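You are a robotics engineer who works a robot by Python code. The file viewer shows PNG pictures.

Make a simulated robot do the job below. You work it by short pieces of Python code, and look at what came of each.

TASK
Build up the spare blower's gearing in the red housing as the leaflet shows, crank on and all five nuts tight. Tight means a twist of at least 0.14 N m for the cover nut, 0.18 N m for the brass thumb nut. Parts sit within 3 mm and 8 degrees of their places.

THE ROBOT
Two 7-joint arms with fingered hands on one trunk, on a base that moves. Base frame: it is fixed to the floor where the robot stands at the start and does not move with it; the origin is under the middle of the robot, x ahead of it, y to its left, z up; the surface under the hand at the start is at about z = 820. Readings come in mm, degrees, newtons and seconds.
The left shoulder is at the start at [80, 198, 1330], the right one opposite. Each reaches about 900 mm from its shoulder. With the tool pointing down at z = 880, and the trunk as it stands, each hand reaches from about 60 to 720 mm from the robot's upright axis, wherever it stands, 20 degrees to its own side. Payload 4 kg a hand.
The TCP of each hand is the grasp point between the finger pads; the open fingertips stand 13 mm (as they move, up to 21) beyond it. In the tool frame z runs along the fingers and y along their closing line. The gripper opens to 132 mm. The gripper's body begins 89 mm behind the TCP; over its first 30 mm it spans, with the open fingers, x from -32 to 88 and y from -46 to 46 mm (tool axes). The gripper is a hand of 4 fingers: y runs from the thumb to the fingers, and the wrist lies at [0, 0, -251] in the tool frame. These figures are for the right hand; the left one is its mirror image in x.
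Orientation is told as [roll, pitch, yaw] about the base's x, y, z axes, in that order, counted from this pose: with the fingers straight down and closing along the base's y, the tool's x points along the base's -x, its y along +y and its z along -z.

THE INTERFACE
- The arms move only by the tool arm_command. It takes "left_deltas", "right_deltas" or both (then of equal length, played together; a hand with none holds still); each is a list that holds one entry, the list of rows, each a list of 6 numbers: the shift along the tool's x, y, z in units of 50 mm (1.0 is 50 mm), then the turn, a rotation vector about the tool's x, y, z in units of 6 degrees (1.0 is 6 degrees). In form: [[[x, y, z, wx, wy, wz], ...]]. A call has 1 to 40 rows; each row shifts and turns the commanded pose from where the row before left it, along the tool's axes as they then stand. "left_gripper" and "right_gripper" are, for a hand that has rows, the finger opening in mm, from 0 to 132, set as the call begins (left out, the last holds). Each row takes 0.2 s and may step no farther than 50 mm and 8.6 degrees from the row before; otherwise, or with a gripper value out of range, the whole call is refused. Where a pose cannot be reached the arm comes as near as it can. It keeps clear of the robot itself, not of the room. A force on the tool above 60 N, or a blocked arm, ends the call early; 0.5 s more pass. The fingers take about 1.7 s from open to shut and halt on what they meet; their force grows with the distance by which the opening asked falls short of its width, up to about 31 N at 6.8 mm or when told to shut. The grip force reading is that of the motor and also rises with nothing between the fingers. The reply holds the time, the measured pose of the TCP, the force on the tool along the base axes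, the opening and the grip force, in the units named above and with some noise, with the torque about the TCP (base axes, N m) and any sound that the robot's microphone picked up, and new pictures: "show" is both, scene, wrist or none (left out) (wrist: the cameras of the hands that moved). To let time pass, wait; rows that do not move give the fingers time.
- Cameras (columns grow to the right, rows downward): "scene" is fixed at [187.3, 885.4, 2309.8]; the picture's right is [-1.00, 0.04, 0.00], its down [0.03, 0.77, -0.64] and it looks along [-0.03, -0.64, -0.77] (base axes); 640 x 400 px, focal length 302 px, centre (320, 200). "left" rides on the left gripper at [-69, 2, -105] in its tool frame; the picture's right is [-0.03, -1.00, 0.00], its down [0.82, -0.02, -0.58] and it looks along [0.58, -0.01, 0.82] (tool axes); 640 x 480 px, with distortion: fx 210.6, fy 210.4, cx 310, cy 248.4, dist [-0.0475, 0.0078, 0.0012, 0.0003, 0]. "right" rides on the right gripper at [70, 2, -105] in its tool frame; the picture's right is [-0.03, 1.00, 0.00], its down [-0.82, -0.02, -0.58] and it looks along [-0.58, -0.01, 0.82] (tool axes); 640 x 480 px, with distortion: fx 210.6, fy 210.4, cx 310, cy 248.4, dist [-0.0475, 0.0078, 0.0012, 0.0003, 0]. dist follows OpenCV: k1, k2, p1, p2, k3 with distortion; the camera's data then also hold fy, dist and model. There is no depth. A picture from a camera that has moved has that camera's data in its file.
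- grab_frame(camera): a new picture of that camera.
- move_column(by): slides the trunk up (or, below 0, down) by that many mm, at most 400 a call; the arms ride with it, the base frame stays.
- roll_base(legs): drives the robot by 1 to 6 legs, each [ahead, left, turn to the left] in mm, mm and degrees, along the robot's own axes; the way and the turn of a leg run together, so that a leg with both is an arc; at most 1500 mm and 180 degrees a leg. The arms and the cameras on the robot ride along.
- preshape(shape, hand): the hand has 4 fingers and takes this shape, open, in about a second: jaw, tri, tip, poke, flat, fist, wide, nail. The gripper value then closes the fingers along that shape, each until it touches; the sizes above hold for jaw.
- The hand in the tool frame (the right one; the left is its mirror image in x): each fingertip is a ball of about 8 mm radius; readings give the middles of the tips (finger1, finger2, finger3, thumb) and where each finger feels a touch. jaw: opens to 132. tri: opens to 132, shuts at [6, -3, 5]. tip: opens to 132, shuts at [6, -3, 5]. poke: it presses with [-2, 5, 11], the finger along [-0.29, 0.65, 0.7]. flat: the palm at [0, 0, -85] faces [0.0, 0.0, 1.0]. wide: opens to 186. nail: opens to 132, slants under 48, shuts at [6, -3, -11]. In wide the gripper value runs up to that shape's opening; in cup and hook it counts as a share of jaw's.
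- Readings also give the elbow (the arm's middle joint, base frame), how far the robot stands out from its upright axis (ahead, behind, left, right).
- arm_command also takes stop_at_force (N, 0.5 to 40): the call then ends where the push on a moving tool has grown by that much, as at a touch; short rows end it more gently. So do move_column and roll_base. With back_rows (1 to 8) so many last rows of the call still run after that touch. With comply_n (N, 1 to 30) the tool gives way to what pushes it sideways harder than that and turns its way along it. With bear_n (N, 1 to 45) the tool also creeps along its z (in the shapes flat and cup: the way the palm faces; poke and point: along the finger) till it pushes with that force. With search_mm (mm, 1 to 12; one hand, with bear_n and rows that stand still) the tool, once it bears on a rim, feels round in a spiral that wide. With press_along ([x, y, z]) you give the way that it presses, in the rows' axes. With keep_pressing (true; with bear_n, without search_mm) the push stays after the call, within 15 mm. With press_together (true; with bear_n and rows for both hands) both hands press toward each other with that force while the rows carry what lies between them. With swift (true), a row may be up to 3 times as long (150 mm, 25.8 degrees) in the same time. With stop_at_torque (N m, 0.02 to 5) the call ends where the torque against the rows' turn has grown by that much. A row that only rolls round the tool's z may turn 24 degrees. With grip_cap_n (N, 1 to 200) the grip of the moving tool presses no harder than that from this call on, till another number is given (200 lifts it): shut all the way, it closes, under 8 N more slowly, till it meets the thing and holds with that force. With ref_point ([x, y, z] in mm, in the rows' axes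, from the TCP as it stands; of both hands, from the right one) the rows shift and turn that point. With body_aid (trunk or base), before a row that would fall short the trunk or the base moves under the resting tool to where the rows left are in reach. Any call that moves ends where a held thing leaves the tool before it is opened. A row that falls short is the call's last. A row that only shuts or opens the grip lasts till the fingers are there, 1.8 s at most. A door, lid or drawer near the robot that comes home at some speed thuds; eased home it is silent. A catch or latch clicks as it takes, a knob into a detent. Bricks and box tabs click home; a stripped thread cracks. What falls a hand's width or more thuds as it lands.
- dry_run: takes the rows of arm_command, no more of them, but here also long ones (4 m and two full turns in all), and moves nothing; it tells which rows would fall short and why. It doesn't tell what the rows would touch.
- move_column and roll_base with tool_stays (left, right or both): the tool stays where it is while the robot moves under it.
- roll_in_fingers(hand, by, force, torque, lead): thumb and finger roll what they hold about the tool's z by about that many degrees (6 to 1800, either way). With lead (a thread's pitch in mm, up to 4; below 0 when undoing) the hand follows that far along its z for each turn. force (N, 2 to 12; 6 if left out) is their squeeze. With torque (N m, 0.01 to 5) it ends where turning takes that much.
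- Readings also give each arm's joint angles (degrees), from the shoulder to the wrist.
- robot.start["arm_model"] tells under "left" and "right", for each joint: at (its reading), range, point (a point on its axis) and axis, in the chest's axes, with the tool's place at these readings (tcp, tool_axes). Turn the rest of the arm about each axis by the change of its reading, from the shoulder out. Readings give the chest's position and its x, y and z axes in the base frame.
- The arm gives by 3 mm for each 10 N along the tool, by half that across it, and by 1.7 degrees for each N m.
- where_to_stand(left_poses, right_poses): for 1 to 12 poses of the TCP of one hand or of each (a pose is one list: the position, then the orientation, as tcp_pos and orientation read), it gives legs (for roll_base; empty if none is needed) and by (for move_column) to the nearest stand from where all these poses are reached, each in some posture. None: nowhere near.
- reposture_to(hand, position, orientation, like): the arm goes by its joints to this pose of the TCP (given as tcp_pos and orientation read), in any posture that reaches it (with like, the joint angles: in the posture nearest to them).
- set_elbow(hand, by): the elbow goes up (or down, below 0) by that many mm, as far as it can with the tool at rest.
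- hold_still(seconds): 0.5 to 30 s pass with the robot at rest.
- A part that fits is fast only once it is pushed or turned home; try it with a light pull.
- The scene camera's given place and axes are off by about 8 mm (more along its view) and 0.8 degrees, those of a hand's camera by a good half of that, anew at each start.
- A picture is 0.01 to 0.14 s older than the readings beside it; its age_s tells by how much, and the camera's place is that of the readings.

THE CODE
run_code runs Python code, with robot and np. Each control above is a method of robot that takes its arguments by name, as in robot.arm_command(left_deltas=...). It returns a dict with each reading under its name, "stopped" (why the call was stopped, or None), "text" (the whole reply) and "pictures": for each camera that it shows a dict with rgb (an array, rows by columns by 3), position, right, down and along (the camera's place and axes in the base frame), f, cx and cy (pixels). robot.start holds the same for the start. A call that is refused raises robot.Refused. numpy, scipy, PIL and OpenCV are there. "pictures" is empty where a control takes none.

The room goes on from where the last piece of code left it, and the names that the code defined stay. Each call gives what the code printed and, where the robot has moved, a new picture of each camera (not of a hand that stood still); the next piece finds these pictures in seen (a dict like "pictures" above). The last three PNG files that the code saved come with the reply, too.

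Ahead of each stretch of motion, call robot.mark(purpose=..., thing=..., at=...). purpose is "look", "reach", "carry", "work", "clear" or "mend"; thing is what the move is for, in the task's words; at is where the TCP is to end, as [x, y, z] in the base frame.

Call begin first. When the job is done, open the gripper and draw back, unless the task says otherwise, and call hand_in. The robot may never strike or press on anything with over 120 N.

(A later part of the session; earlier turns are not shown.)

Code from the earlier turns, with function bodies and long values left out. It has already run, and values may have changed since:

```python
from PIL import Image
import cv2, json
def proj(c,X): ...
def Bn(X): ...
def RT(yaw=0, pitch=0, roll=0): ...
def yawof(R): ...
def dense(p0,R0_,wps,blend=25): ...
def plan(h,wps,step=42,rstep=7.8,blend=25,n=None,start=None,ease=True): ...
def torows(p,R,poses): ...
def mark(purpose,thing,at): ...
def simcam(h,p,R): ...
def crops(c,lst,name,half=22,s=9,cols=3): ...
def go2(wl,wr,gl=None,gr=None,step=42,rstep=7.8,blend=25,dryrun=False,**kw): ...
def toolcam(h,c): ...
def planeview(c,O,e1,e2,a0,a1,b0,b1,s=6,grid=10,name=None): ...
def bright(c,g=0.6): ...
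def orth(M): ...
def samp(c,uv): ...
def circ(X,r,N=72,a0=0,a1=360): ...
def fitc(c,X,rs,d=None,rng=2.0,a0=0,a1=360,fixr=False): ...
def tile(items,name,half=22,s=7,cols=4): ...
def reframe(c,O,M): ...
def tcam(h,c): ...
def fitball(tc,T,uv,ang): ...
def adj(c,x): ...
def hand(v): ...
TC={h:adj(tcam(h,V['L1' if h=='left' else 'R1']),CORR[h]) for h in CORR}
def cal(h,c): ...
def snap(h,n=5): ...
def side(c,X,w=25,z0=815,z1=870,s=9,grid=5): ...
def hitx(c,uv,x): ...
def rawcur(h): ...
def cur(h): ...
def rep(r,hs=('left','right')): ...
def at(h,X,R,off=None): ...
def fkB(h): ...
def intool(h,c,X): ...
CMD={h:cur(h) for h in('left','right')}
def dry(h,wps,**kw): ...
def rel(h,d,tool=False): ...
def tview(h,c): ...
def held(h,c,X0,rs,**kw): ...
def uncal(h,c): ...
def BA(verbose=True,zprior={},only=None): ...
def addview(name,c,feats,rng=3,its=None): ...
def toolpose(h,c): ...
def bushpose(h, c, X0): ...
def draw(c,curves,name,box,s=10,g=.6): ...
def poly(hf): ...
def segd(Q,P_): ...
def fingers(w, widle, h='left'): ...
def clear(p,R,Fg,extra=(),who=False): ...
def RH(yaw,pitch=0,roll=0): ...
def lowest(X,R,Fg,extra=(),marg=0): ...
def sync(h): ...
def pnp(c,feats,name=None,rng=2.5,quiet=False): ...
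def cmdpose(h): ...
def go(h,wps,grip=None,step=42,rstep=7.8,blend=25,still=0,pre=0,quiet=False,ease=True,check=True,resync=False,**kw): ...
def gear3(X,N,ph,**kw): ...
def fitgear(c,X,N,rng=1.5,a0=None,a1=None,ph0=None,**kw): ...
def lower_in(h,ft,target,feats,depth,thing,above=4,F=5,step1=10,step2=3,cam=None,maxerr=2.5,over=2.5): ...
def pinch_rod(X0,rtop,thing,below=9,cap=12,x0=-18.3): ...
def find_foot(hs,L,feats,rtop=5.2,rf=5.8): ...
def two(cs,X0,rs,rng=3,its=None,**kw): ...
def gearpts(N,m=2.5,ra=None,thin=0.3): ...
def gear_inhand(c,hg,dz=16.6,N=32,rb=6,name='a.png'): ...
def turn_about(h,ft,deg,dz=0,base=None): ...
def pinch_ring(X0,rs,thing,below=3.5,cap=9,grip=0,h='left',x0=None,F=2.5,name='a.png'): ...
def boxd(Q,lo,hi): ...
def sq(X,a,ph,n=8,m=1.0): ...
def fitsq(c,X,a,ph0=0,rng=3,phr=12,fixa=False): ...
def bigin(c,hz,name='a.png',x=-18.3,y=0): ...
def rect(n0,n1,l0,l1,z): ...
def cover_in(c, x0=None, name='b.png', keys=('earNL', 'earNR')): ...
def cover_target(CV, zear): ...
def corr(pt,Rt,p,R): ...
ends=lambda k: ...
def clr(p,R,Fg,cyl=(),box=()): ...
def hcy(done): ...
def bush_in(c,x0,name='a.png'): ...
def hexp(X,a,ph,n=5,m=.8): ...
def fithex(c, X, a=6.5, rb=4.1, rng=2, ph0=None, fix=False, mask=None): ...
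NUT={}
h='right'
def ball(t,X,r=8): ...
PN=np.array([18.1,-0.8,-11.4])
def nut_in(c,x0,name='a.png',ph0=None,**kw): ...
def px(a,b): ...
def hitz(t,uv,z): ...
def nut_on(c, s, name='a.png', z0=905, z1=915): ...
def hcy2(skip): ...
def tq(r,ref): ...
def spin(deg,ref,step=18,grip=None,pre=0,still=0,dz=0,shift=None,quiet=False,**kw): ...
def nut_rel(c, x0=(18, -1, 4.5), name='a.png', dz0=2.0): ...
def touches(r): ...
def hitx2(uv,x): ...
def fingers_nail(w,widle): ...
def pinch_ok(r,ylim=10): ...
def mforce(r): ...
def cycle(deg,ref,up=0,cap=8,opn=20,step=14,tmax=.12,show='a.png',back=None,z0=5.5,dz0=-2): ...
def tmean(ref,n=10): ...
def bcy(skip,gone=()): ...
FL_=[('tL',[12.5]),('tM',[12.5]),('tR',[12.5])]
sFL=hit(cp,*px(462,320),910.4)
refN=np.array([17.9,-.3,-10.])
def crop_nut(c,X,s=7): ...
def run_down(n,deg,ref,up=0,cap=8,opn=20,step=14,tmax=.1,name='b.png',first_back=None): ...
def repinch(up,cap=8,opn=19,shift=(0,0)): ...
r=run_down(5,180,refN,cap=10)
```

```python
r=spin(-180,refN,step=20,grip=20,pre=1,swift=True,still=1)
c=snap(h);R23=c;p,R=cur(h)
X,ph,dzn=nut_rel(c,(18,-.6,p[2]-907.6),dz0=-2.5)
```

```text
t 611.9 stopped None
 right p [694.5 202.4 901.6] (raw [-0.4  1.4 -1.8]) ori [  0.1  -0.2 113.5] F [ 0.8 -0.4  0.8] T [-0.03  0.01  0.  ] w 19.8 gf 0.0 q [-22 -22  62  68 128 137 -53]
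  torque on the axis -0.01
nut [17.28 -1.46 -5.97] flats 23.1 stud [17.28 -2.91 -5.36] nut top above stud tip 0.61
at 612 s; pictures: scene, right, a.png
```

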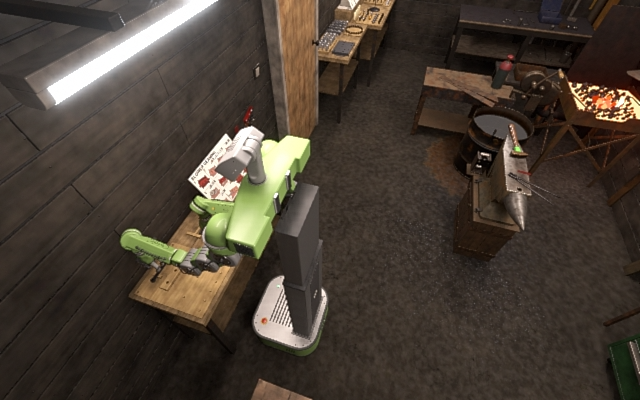

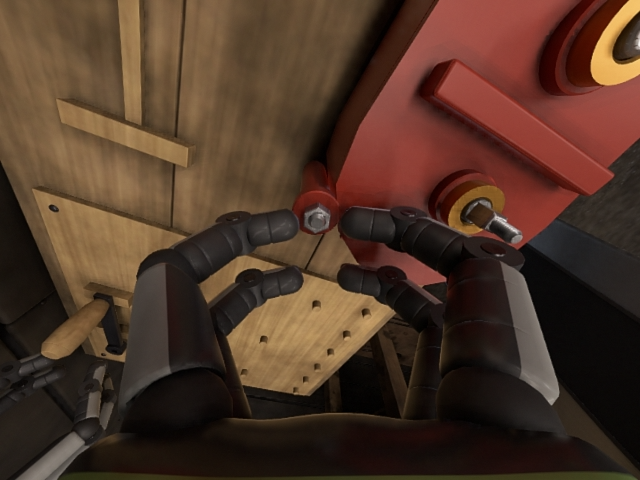

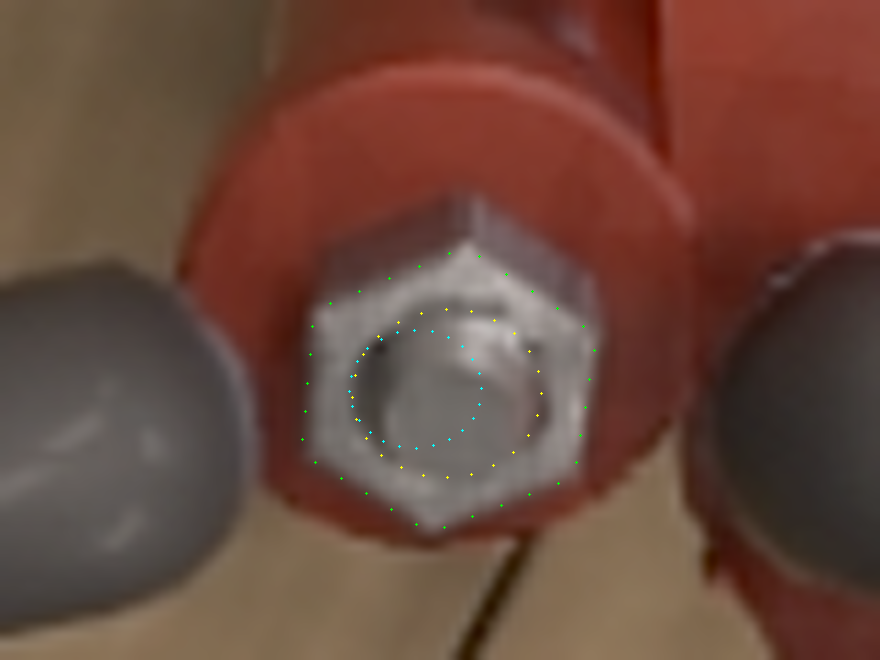

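```python
r=go(h,[rel(h,(0,-.7,.3),True)],grip=0,still=4,grip_cap_n=30);print(r['right_fingertips'])
c=snap(h);ims=[crop_nut(c,refN)]
if pinch_ok(r):
    refT=np.array([17.9,-.6,-8.])
    r=spin(60,refT,step=3,stop_at_torque=.2,still=1);tmean(refT,3);ims.append(crop_nut(snap(h),refN))
Image.fromarray(np.hstack(ims)).save('b.png')
```

```text
t 613.6 stopped None
 right p [694.4 202.4 901.8] (raw [-0.3  1.3 -1.9]) ori [  0.   -0.1 113.4] F [-2.2 -0.8  2. ] T [-0.05  0.   -0.04] w 4.1 gf 5.1 q [-22 -22  62  68 128 137 -53]
 | left_mean force: [-0.12, -0.09, 0.22]
 | right_mean force: [-1.73, 0.15, 1.73]
 | right_touch: [[18.9, 4.7, -6.4], -, -, [17.9, -7.3, -6.3]]
  cmd [694.9 203.4 900.4]
[[17.5, 10.0, -10.5], [-17.9, 5.0, -12.7], [-17.7, -6.7, -11.4], [18.9, -13.9, -11.0]]
t 617.9 stopped None
 right p [711.  200.1 901.7] (raw [-1.4  0.5 -1.3]) ori [ 0.3  0.2 53.5] F [-7.9 -3.1  3.8] T [-0.08 -0.02 -0.11] w 2.1 gf 30.0 q [-20 -13  51  72 124 143   1]
 | right_touch: [[18.8, 4.9, -4.1], -, -, [16.1, -7.9, -3.7]]
  torque on the axis -0.024
torque -0.012 +- 0.010 F [-6.9 -3.3  4.4] t 619.4
at 619 s; pictures: scene, right, b.png
```

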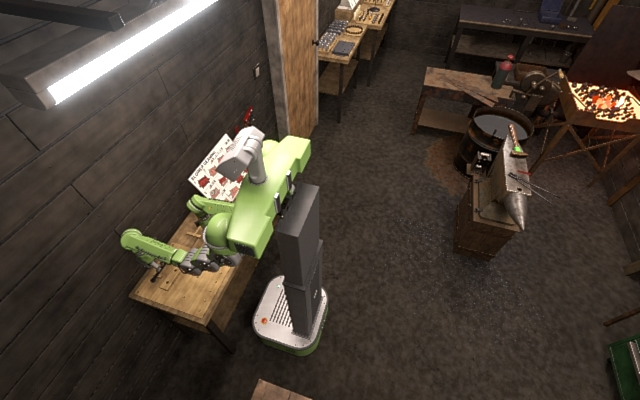

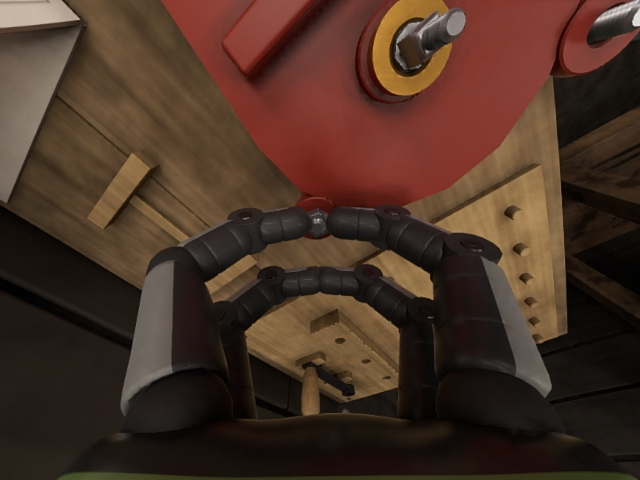

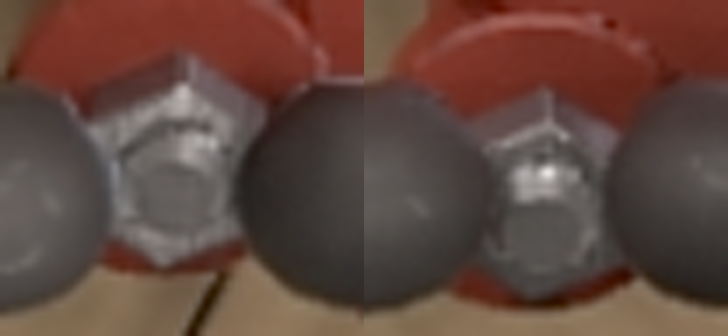

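```python
r=spin(119,refT,step=6,stop_at_torque=.1,still=1,grip=0,grip_cap_n=15);ims=[crop_nut(snap(h),refN)]
Image.fromarray(np.hstack(ims)).save('b.png')
```

```text
t 621.0 stopped stopped in row 5 (right hand): the torque grew by the amount asked; the commanded pose is now the measured one
 right p [715.3 196.8 902.6] (raw [ 0.5 -0.3 -1. ]) ori [ 0.   0.3 29.7] F [-3.6 -0.9  2.9] T [-0.09  0.02 -0.01] w 2.8 gf 15.6 q [-20 -11  47  75 122 146  22]
 | right_touch: [[13.6, 6.3, -3.3], -, -, [16.9, -8.6, -4.0]]
 | stopped in row 5 (right hand): the torque grew by the amount asked; the commanded pose is now the measured one
  torque on the axis 0.01
at 621 s; pictures: scene, right, b.png
```

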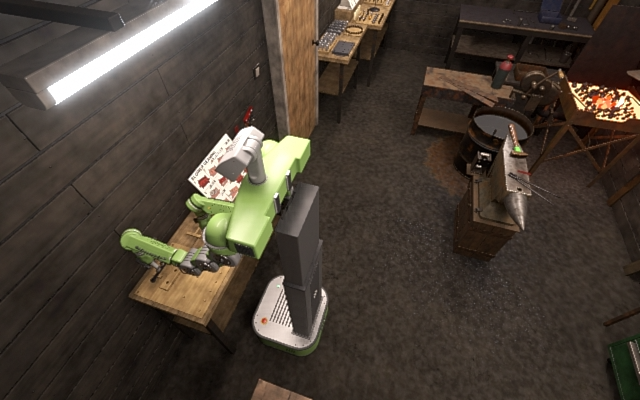

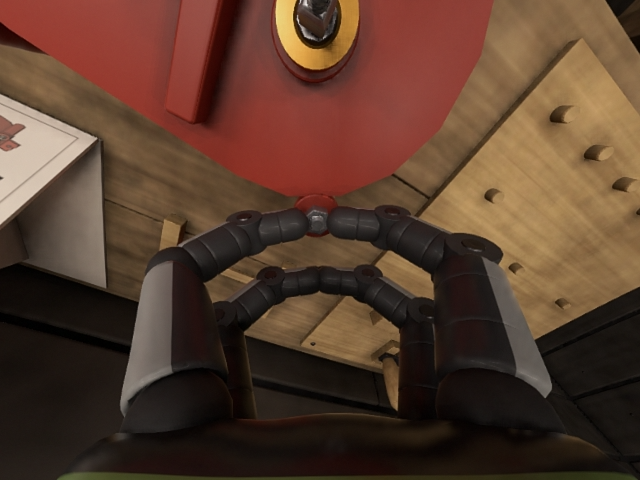

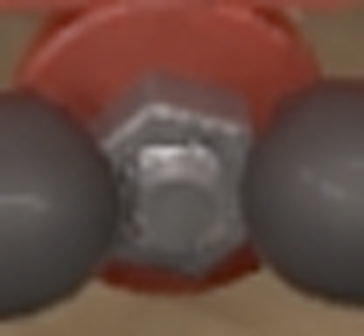

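```python
r=spin(-8,refT,step=8,grip=16,pre=1,dz=1.2,shift=None,quiet=True)
c=snap(h);p,R=cur(h);nut_rel(c,(18,-.6,p[2]-907.4),dz0=-3)
r=go(h,[],grip=0,still=5,grip_cap_n=30);print(r['right_fingertips']);ims=[crop_nut(snap(h),refN)]
if pinch_ok(r):
    r=spin(45,refT,step=3,stop_at_torque=.2,still=1);tmean(refT,3);ims.append(crop_nut(snap(h),refN))
Image.fromarray(np.hstack(ims)).save('b.png')
```

```text
nut [16.71 -1.23 -7.15] flats 34.9 stud [ 16.74  -0.73 -10.87] nut top above stud tip -3.72
t 624.6 stopped None
 right p [714.8 199.1 902.2] (raw [-1.3  1.  -1. ]) ori [ 0.1  0.4 37.9] F [-0.5  1.7  2.4] T [-0.04  0.05  0.  ] w 4.8 gf 4.8 q [-20 -11  48  74 122 145  15]
 | left_mean force: [-0.03, 0.02, -0.07]
 | right_mean force: [-0.19, 0.42, 1.21]
 | right_touch: [[15.9, 5.1, -5.3], -, -, [19.2, -8.3, -7.0]]
  cmd [715.3 198.2 899.8]
[[17.9, 10.7, -11.1], [-18.5, 5.8, -12.4], [-18.3, -5.9, -12.1], [17.8, -12.3, -11.3]]
t 628.2 stopped None
 right p [718.1 188.6 902.1] (raw [-0.6 -1.8 -0.6]) ori [-0.1  0.2 -7.1] F [-4.3  1.9  3.1] T [-0.01  0.07  0.  ] w 2.5 gf 30.0 q [-18  -8  40  81 119 150  54]
 | right_touch: [[16.7, 4.9, -4.4], -, -, [14.8, -7.9, -2.8]]
  torque on the axis 0.026
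torque 0.019 +- 0.058 F [-5.8  2.5  3.6] t 629.7
at 630 s; pictures: scene, right, a.png, b.png
```

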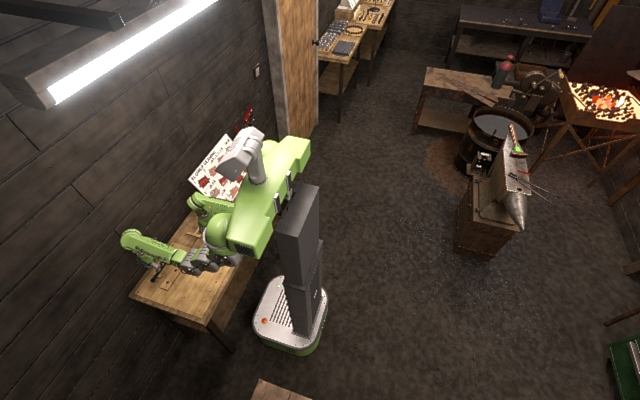

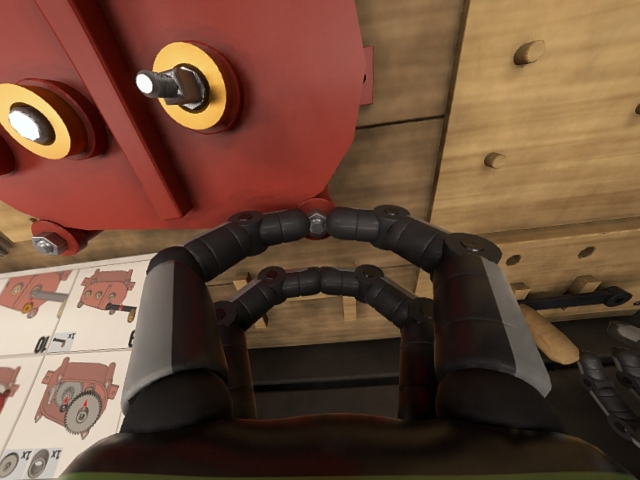

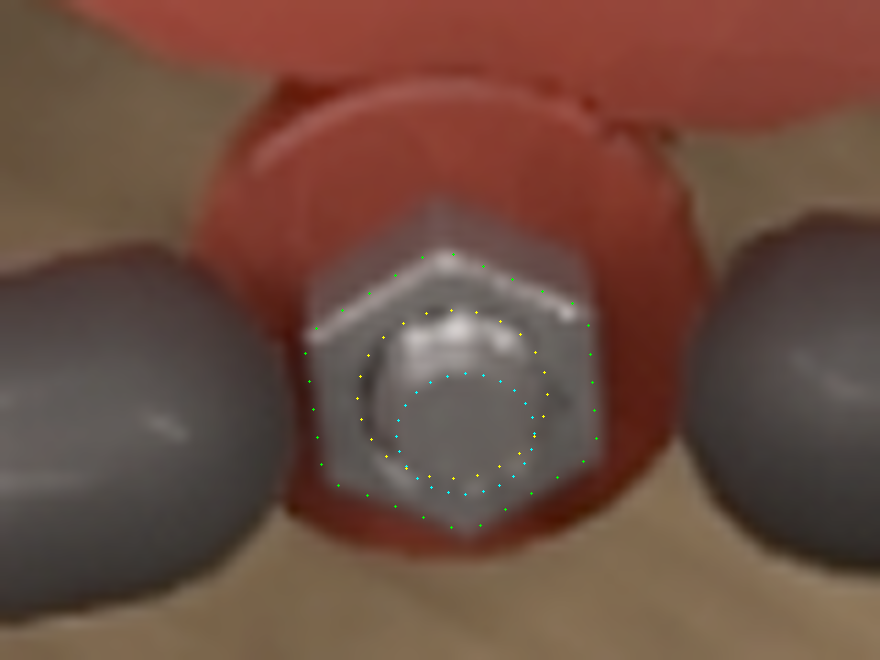

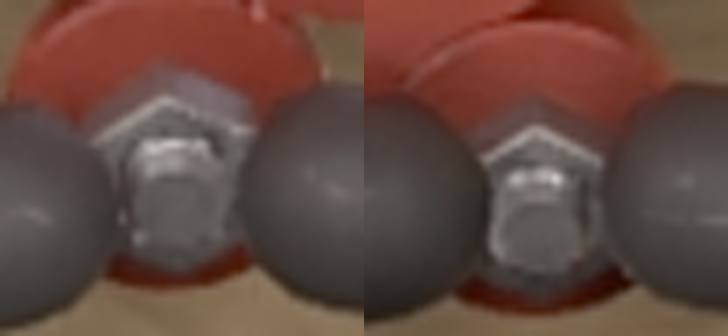

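```python
r=spin(58,refT,step=3.5,shift=(-1,0,0),stop_at_torque=.2,still=1);tmean(refT,3);ims=[crop_nut(snap(h),refN)]
Image.fromarray(np.hstack(ims)).save('b.png')
```

```text
t 633.2 stopped stopped in row 11 (right hand): the torque grew by the amount asked; the commanded pose is now the measured one
 right p [714.7 181.4 902. ] (raw [-0.5 -2.3 -0.3]) ori [ -0.2   0.1 -38.8] F [-2.2  4.2  3.2] T [-0.03  0.05  0.11] w 3.0 gf 29.6 q [-17  -6  35  86 115 154  81]
 | right_touch: [[13.9, 4.9, -3.2], -, -, [16.0, -9.3, -2.4]]
 | stopped in row 11 (right hand): the torque grew by the amount asked; the commanded pose is now the measured one
  torque on the axis 0.147
torque 0.170 +- 0.009 F [-0.1  2.9  2.2] t 634.8
at 635 s; pictures: scene, right, b.png
```

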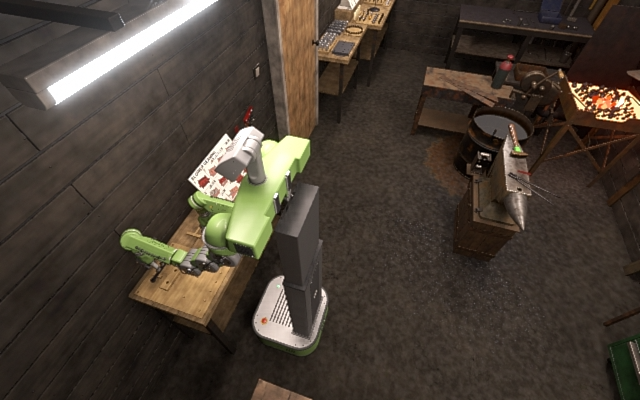

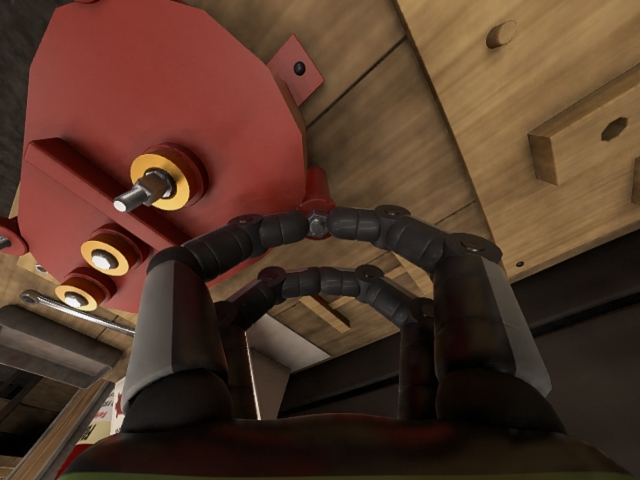

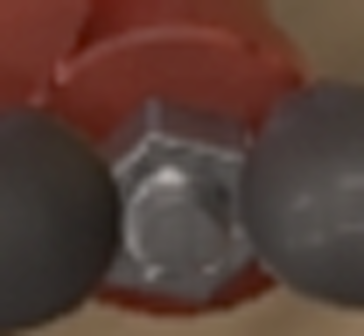

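```python
r=spin(-16,refT,step=8,grip=17,pre=1,still=1,quiet=True)
c=snap(h);p,R=cur(h);X,ph,dzn=nut_rel(c,(17,-1,-7.0),dz0=-3.5);print(p)
```

```text
nut [15.6  -1.27 -7.  ] flats 29.0 stud [ 15.58  -2.1  -13.75] nut top above stud tip -6.75
[717.12 183.96 901.84]
at 637 s; pictures: scene, right, a.png
```

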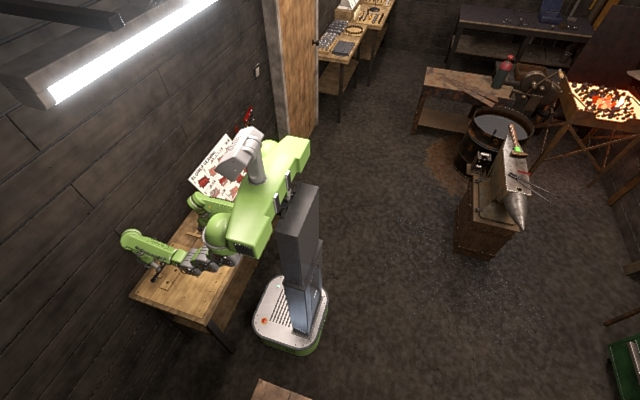

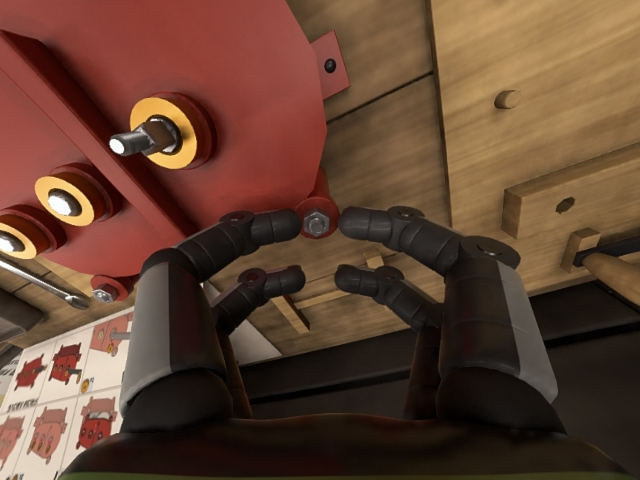

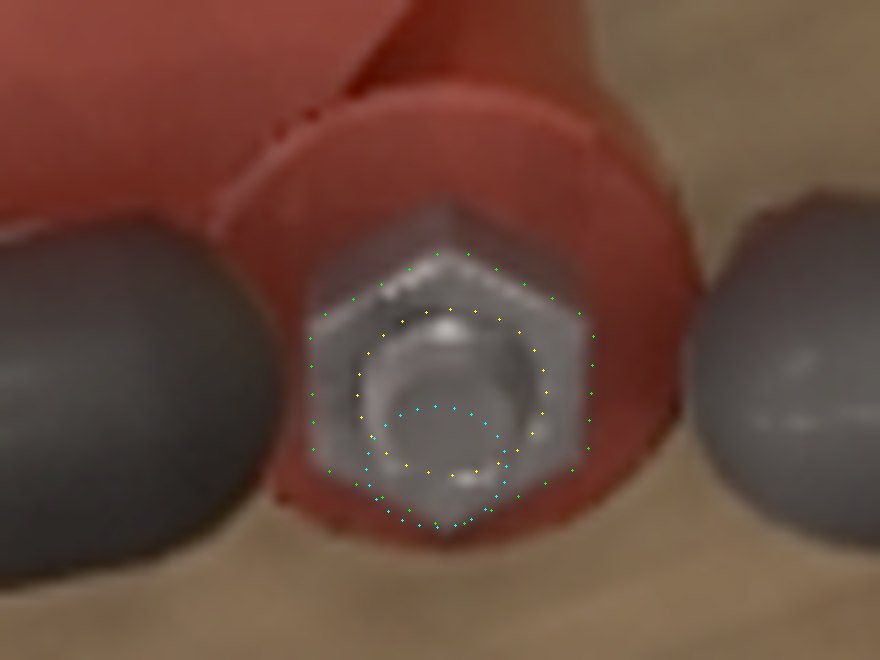

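```python
r=go(h,[rel(h,(-2.3,-.8,1.0),True)],quiet=True)
r=go(h,[],grip=0,still=9,grip_cap_n=30);ims=[crop_nut(snap(h),refN)]
if pinch_ok(r):
    r=spin(24,refT,step=2.5,stop_at_torque=.24,still=1);tmean(refT,3);ims.append(crop_nut(snap(h),refN))
Image.fromarray(np.hstack(ims)).save('b.png')
```

```text
t 639.7 stopped None
 right p [720.1 180.6 902.5] (raw [-0.5  0.8 -0.1]) ori [ -0.3   0.1 -23.5] F [0.4 0.4 2.8] T [-0.    0.04  0.01] w 4.0 gf 4.8 q [-17  -6  37  83 116 152  68]
 | left_mean force: [0.07, -0.02, -0.02]
 | right_mean force: [0.4, 0.14, 1.47]
 | right_touch: [[18.5, 5.9, -4.8], -, -, [16.1, -6.5, -4.6]]
  cmd [719.  182.7 900.5]
t 643.2 stopped None
 right p [714.8 177.1 903.3] (raw [ 0.  -1.8 -1.3]) ori [ -0.4   0.2 -47.3] F [-1.7  1.5  4. ] T [ 0.03  0.05 -0.07] w 2.2 gf 29.7 q [-17  -5  33  88 114 155  88]
 | right_touch: [[16.0, 7.4, -3.4], -, -, [16.9, -7.9, -3.4]]
  torque on the axis -0.073
torque -0.075 +- 0.005 F [-1.9  1.5  3.7] t 644.7
at 645 s; pictures: scene, right, b.png
```

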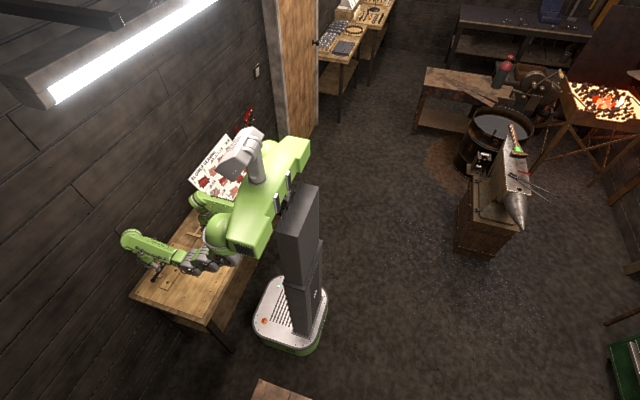

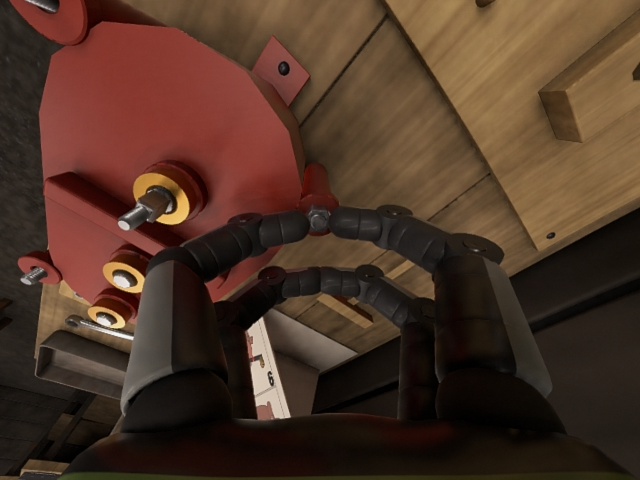

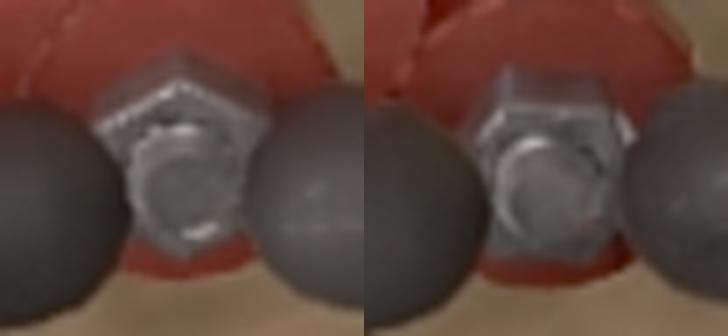

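```python
def firm(cap=30):
    for i in range(3):
        r=go(h,[],grip=0,still=3,grip_cap_n=cap,quiet=True);print('grip',r[h+'_finger_force'],touches(r),mforce(r))
        if r[h+'_finger_force']>cap-3: break
    return r
mark('mend','cover nut',CMD[h][0])
r=spin(-26,refT,step=8,grip=16,pre=1,dz=1.5,still=1,quiet=True)
c=snap(h);p,R=cur(h);X,ph,dzn=nut_rel(c,(18,-.6,-8.0),dz0=-3.5);print(p)
r=firm();ims=[crop_nut(snap(h),refN)];Image.fromarray(np.hstack(ims)).save('b.png')
```

```text
nut [16.88 -0.49 -8.  ] flats 29.4 stud [16.85 -1.36 -8.3 ] nut top above stud tip -0.30
[720.34 182.34 899.25]
grip 30.0  [[20.1, 6.6, -3.6], -, -, [15.9, -7.8, -5.0]] [-0.  -0.2  0.6]
at 649 s; pictures: scene, right, a.png, b.png
```

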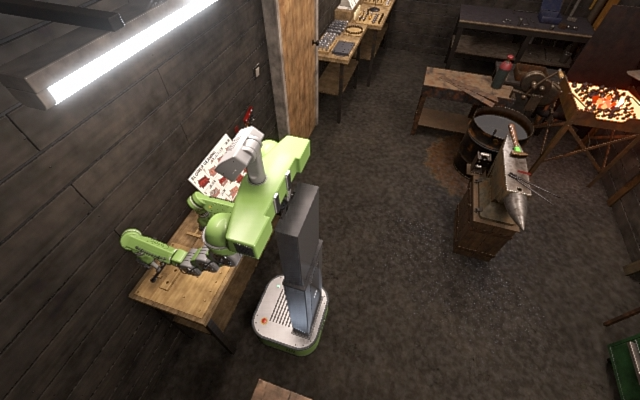

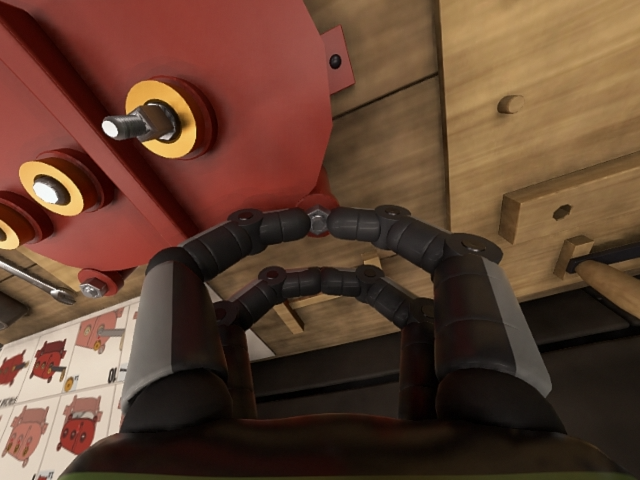

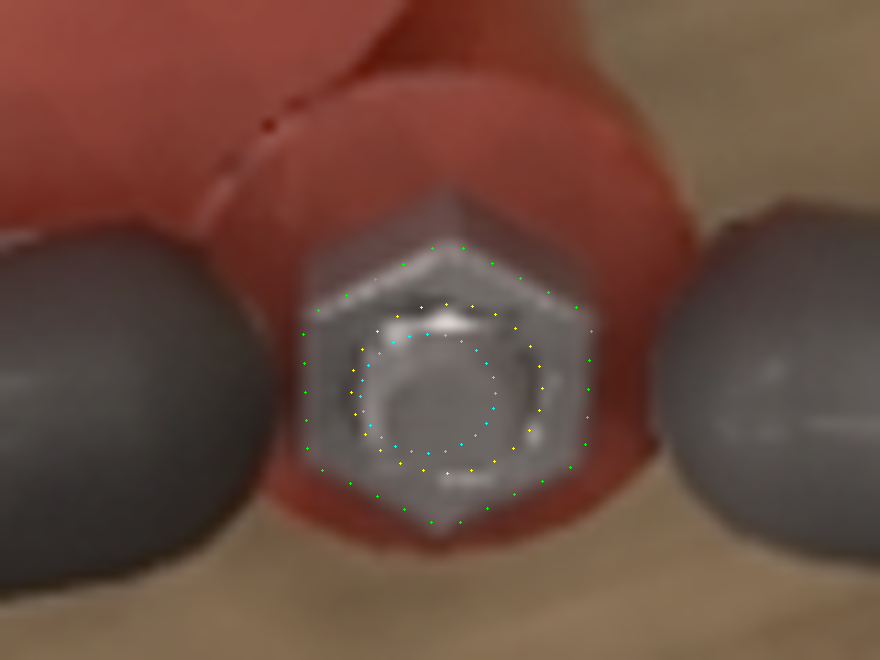

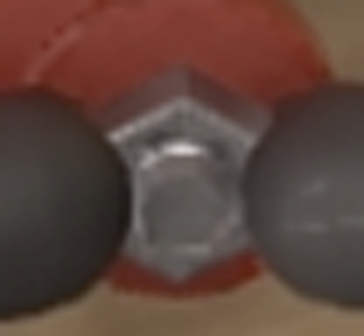

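```python
mark('work','cover nut',CMD[h][0]);refT=np.array([17.3,-.5,-8.])
r=spin(14,refT,step=2,stop_at_torque=.27,still=1);tmean(refT,3);ims.append(crop_nut(snap(h),refN))
Image.fromarray(np.hstack(ims)).save('b.png')
```

```text
t 651.0 stopped stopped in row 4 (right hand): the torque grew by the amount asked; the commanded pose is now the measured one
 right p [718.8 181.6 901.6] (raw [-0.5 -1.4 -0.8]) ori [ -0.2   0.3 -27.2] F [-0.3  0.1  0.1] T [0.01 0.03 0.14] w 1.8 gf 29.8 q [-17  -6  35  85 116 152  71]
 | right_touch: [[16.8, 5.1, -4.9], -, -, [20.2, -7.8, -4.9]]
 | stopped in row 4 (right hand): the torque grew by the amount asked; the commanded pose is now the measured one
  torque on the axis 0.14
torque 0.147 +- 0.003 F [0.2 0.2 0. ] t 652.5
at 652 s; pictures: scene, right, b.png
```

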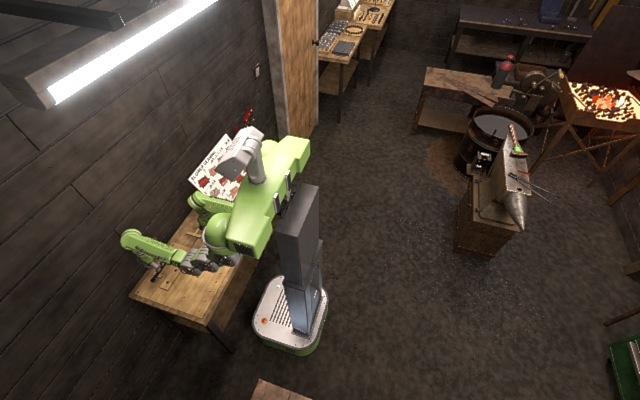

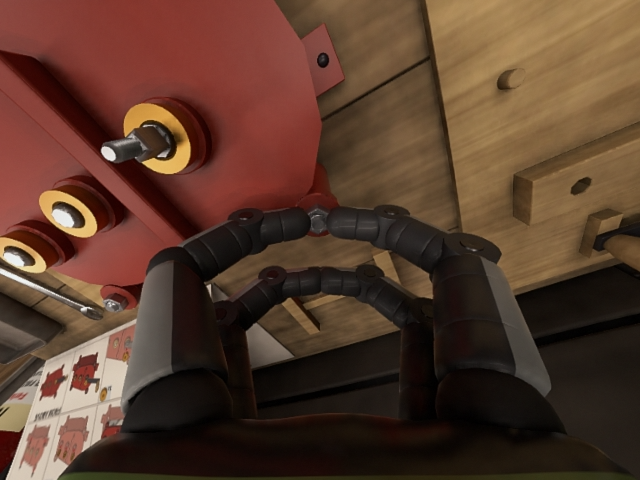

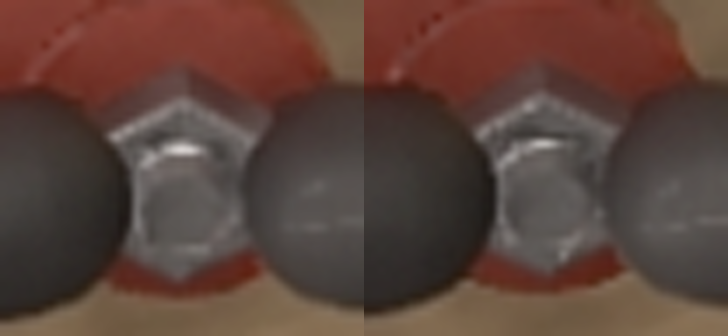

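```python
r=spin(8,refT,step=2,stop_at_torque=.17,still=1);tmean(refT,3);ims.append(crop_nut(snap(h),refN))
Image.fromarray(np.hstack(ims)).save('b.png')
```

```text
t 654.3 stopped None
 right p [716.9 178.9 900.4] (raw [ 0.6 -0.5  0.2]) ori [ -0.2   0.2 -34.7] F [-1.6 -0.7  3. ] T [0.06 0.07 0.32] w 1.8 gf 30.4 q [-17  -5  34  86 116 153  77]
 | right_touch: [[14.2, 5.6, -3.3], -, -, [20.8, -8.1, -4.0]]
  torque on the axis 0.295
torque 0.213 +- 0.073 F [-1.2 -0.2  2.1] t 655.8
at 656 s; pictures: scene, right, b.png
```

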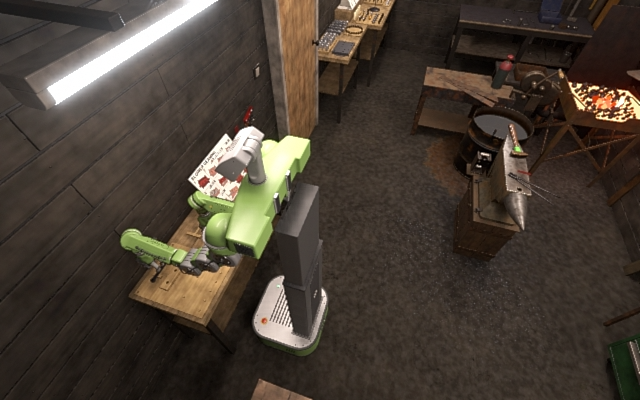

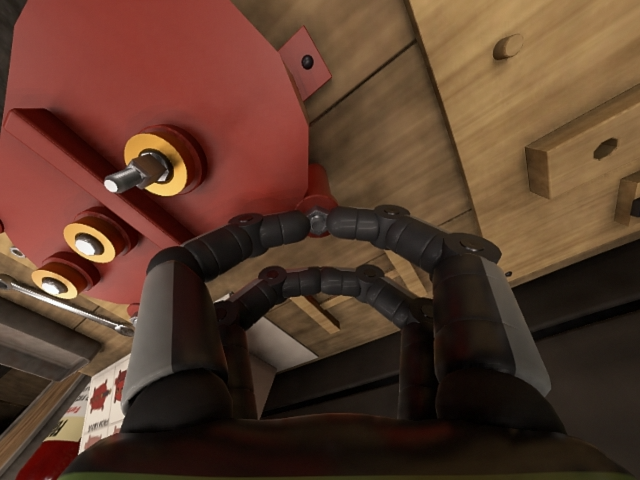

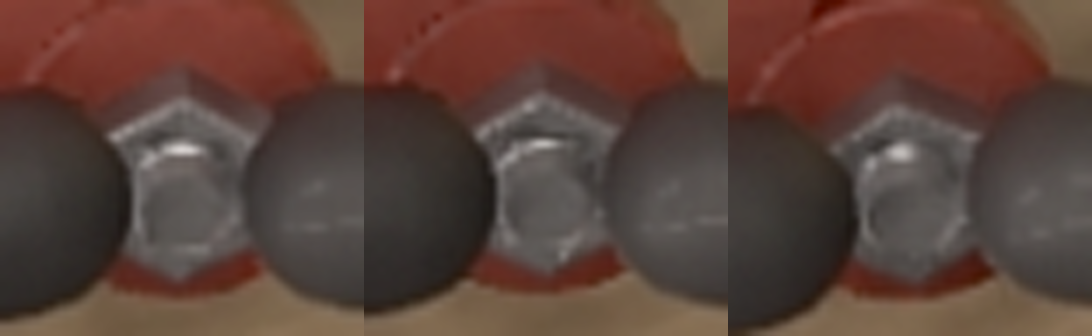

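```python
Ry=RT(-137);n1=NUT['nut1'][0];pH=at(h,n1+[0,0,24],Ry,PN)
p0=CMD[h][0];mark('clear','cover nut',p0+[0,0,42])
r=go(h,[(p0+[0,0,42],CMD[h][1])],grip=21,pre=1,quiet=True)
c,o=pnp(snap(h),FL_);R24=c;nut_on(c,sFL,'b.png',z0=905,z1=910)
mark('reach','cover nut',pH)
wps=[(np.array([660,30,945.]),RT(-75),50),(pH+[10,12,55],RT(-128),25),(pH,Ry)]
dry(h,wps)
r=go(h,wps,still=1)
c=snap(h);X,ph,a=fithex(c,n1,rng=3);print(X,ph,a,intool(h,c,X))
Fg=fingers_nail(17.7,17.7);pG=at(h,X*[1,1,0]+[0,0,836.3],Ry,PN);Q=pG+Fg[[0,7,24,31,48,55,72,79],:3]@Ry.T
u=proj(c,X)[0].astype(int);draw(c,[hexp(X,a,ph)[0],np.vstack([circ(q,8.5,24) for q in Q])],'a.png',(u[0]-130,u[1]-80,u[0]+130,u[1]+110),4,.7);
```

```text
pnp shift [-1.05 -0.21 -0.45] rot [ 0.05  0.02 -0.  ] {'tL': [-0.1, 0.1], 'tM': [-0.4, -0.3], 'tR': [0.4, 0.1]}
nut top [703.35 187.08 903.68] flats 1.6
15 rows: every row is in reach
t 661.7 stopped None
 right p [ 558.  -122.9  847.4] (raw [-1.8 -1.2 -0.7]) ori [   0.2   -0.1 -137.3] F [-0.2  0.  -0.2] T [-0.01 -0.01 -0.04] w 21.0 gf 0.0 q [ 42 -32  42  95 130 134 136]
  cmd [ 560.4 -125.1  847.1]
[ 574.2  -111.41  834.47] 24.024143635968457 6.372499127012374 [19.7   2.48 12.94]
at 662 s; pictures: scene, right, b.png, a.png
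```

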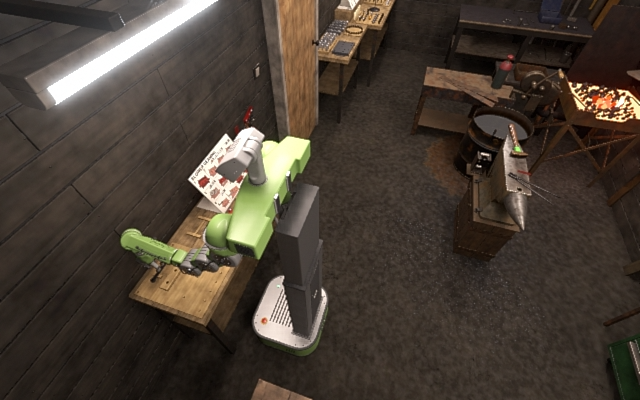

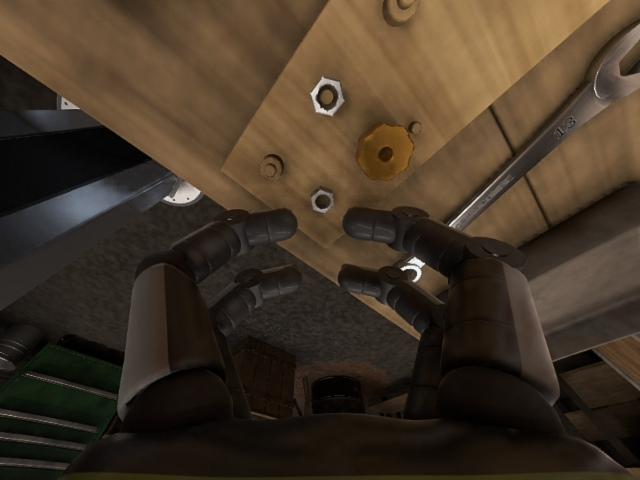

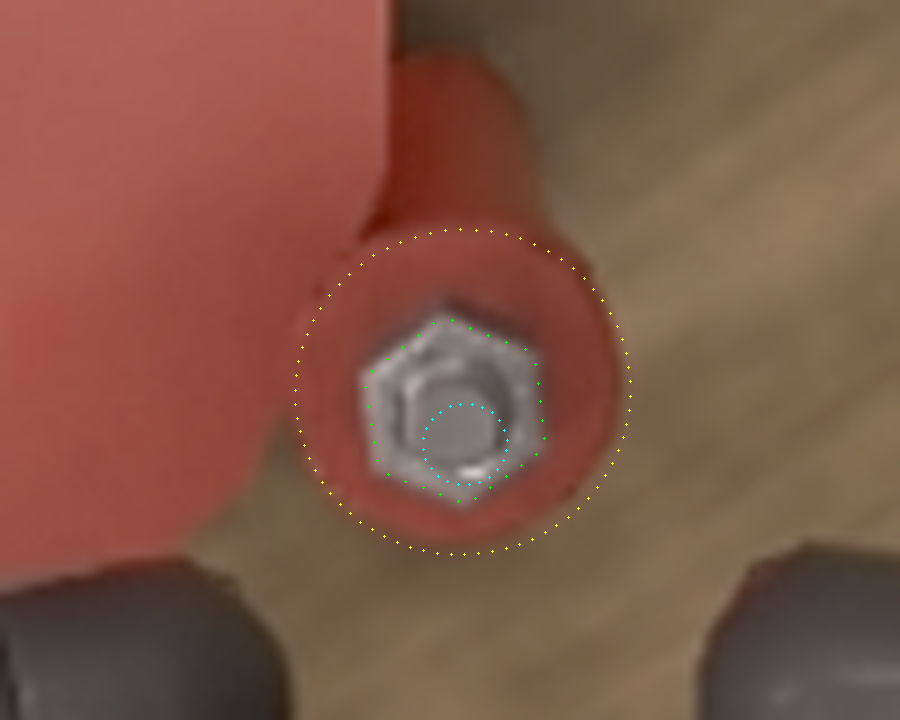

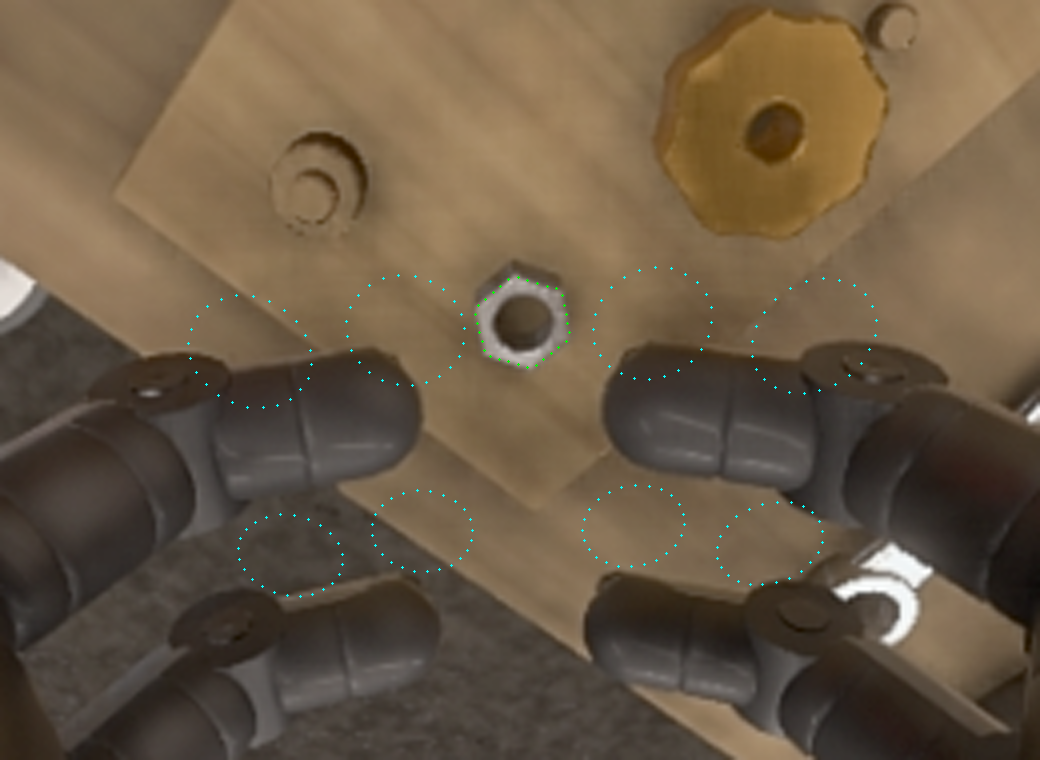

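```python
tt=intool(h,c,X);d=tt-(PN+[0,.2,.9]);w=rel(h,d,True);w=turn_about(h,PN,3,base=w);mark('reach','cover nut',w[0]);print(d,w[0])
r=go(h,[(w[0]+[0,0,13],w[1]),w],step=4,blend=2,stop_at_force=2.5,still=2)
c=snap(h);hn,ph=nut_in(c,PN+[0,0,2],'b.png');print(r['right_fingertips'])
if np.abs(hn[:2]-[18,-.3]).max()>1.3: r=go(h,[rel(h,(hn[0]-18,hn[1]+.3,0),True)],quiet=True)
r=go(h,[],grip=0,still=6,grip_cap_n=6,bear_n=3);print(r['right_fingertips'])
w=rel(h,(0,0,20));mark('carry','cover nut',w[0])
r=go(h,[w],step=8)
c=snap(h);hn,ph=nut_in(c,PN+[0,0,3.5]);print(r['right_fingertips'])
```

```text
[ 1.6   3.08 23.44] [ 564.36 -126.96  823.63]
t 664.2 stopped stopped in row 10 (right hand): the force on the tool changed by as much as was asked; the commanded pose now lies on the row's line, as far along as the tool got
 right p [ 561.6 -126.3  824.8] (raw [-3.  -0.8  0.9]) ori [  -0.2   -0.2 -134.8] F [ 0.5 -0.   0. ] T [ 0.01  0.   -0.01] w 21.3 gf 0.1 q [ 42 -29  39  93 134 129 137]
 | left_mean force: [-0.38, -0.01, -0.02]
 | right_mean force: [0.11, -0.46, 2.06]
 | stopped in row 10 (right hand): the force on the tool changed by as much as was asked; the commanded pose now lies on the row's line, as far along as the tool got
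  cmd [ 564.4 -127.   823.6]
nut in hand [19.16 -1.53 -9.4 ] flats 37.2 a 6.34
[[17.8, 18.2, -11.1], [-18.2, 18.0, -10.1], [-17.9, -17.6, -10.8], [18.3, -19.0, -11.7]]
t 666.9 stopped None
 right p [ 562.3 -126.2  825. ] (raw [-1.8  0.1  0.2]) ori [  -0.2   -0.1 -134.9] F [-0.7 -1.2  3.4] T [ 0.07 -0.01 -0.01] w 5.6 gf 6.0 q [ 42 -29  38  93 134 129 137]
 | left_mean force: [-0.03, 0.0, -0.08]
 | right_mean force: [-0.23, 0.21, 2.9]
 | right_touch: [[17.7, 6.0, -8.2], -, -, [19.1, -9.3, -9.2]]
  cmd [ 560.2 -126.7  825.3]
[[18.0, 11.0, -11.2], [-17.6, 5.9, -11.8], [-17.6, -6.3, -11.5], [17.1, -13.1, -11.1]]
t 668.2 stopped None
 right p [ 562.4 -126.7  844. ] (raw [-1.8 -0.2 -1.3]) ori [  -0.1   -0.2 -134.8] F [ 0.2 -0.5  0.3] T [-0.02 -0.04 -0.04] w 4.6 gf 6.1 q [ 42 -30  42  94 131 134 134]
 | right_touch: [[18.5, 5.9, -3.3], -, -, [18.4, -6.7, -6.2]]
  cmd [ 561.4 -126.1  845.1]
nut in hand [19.04 -0.06 -7.9 ] flats 30.4 a 6.2
[[18.0, 11.0, -11.2], [-17.6, 5.9, -11.8], [-17.6, -6.3, -11.5], [18.3, -11.8, -11.5]]
at 668 s; pictures: scene, right, b.png, a.png
```

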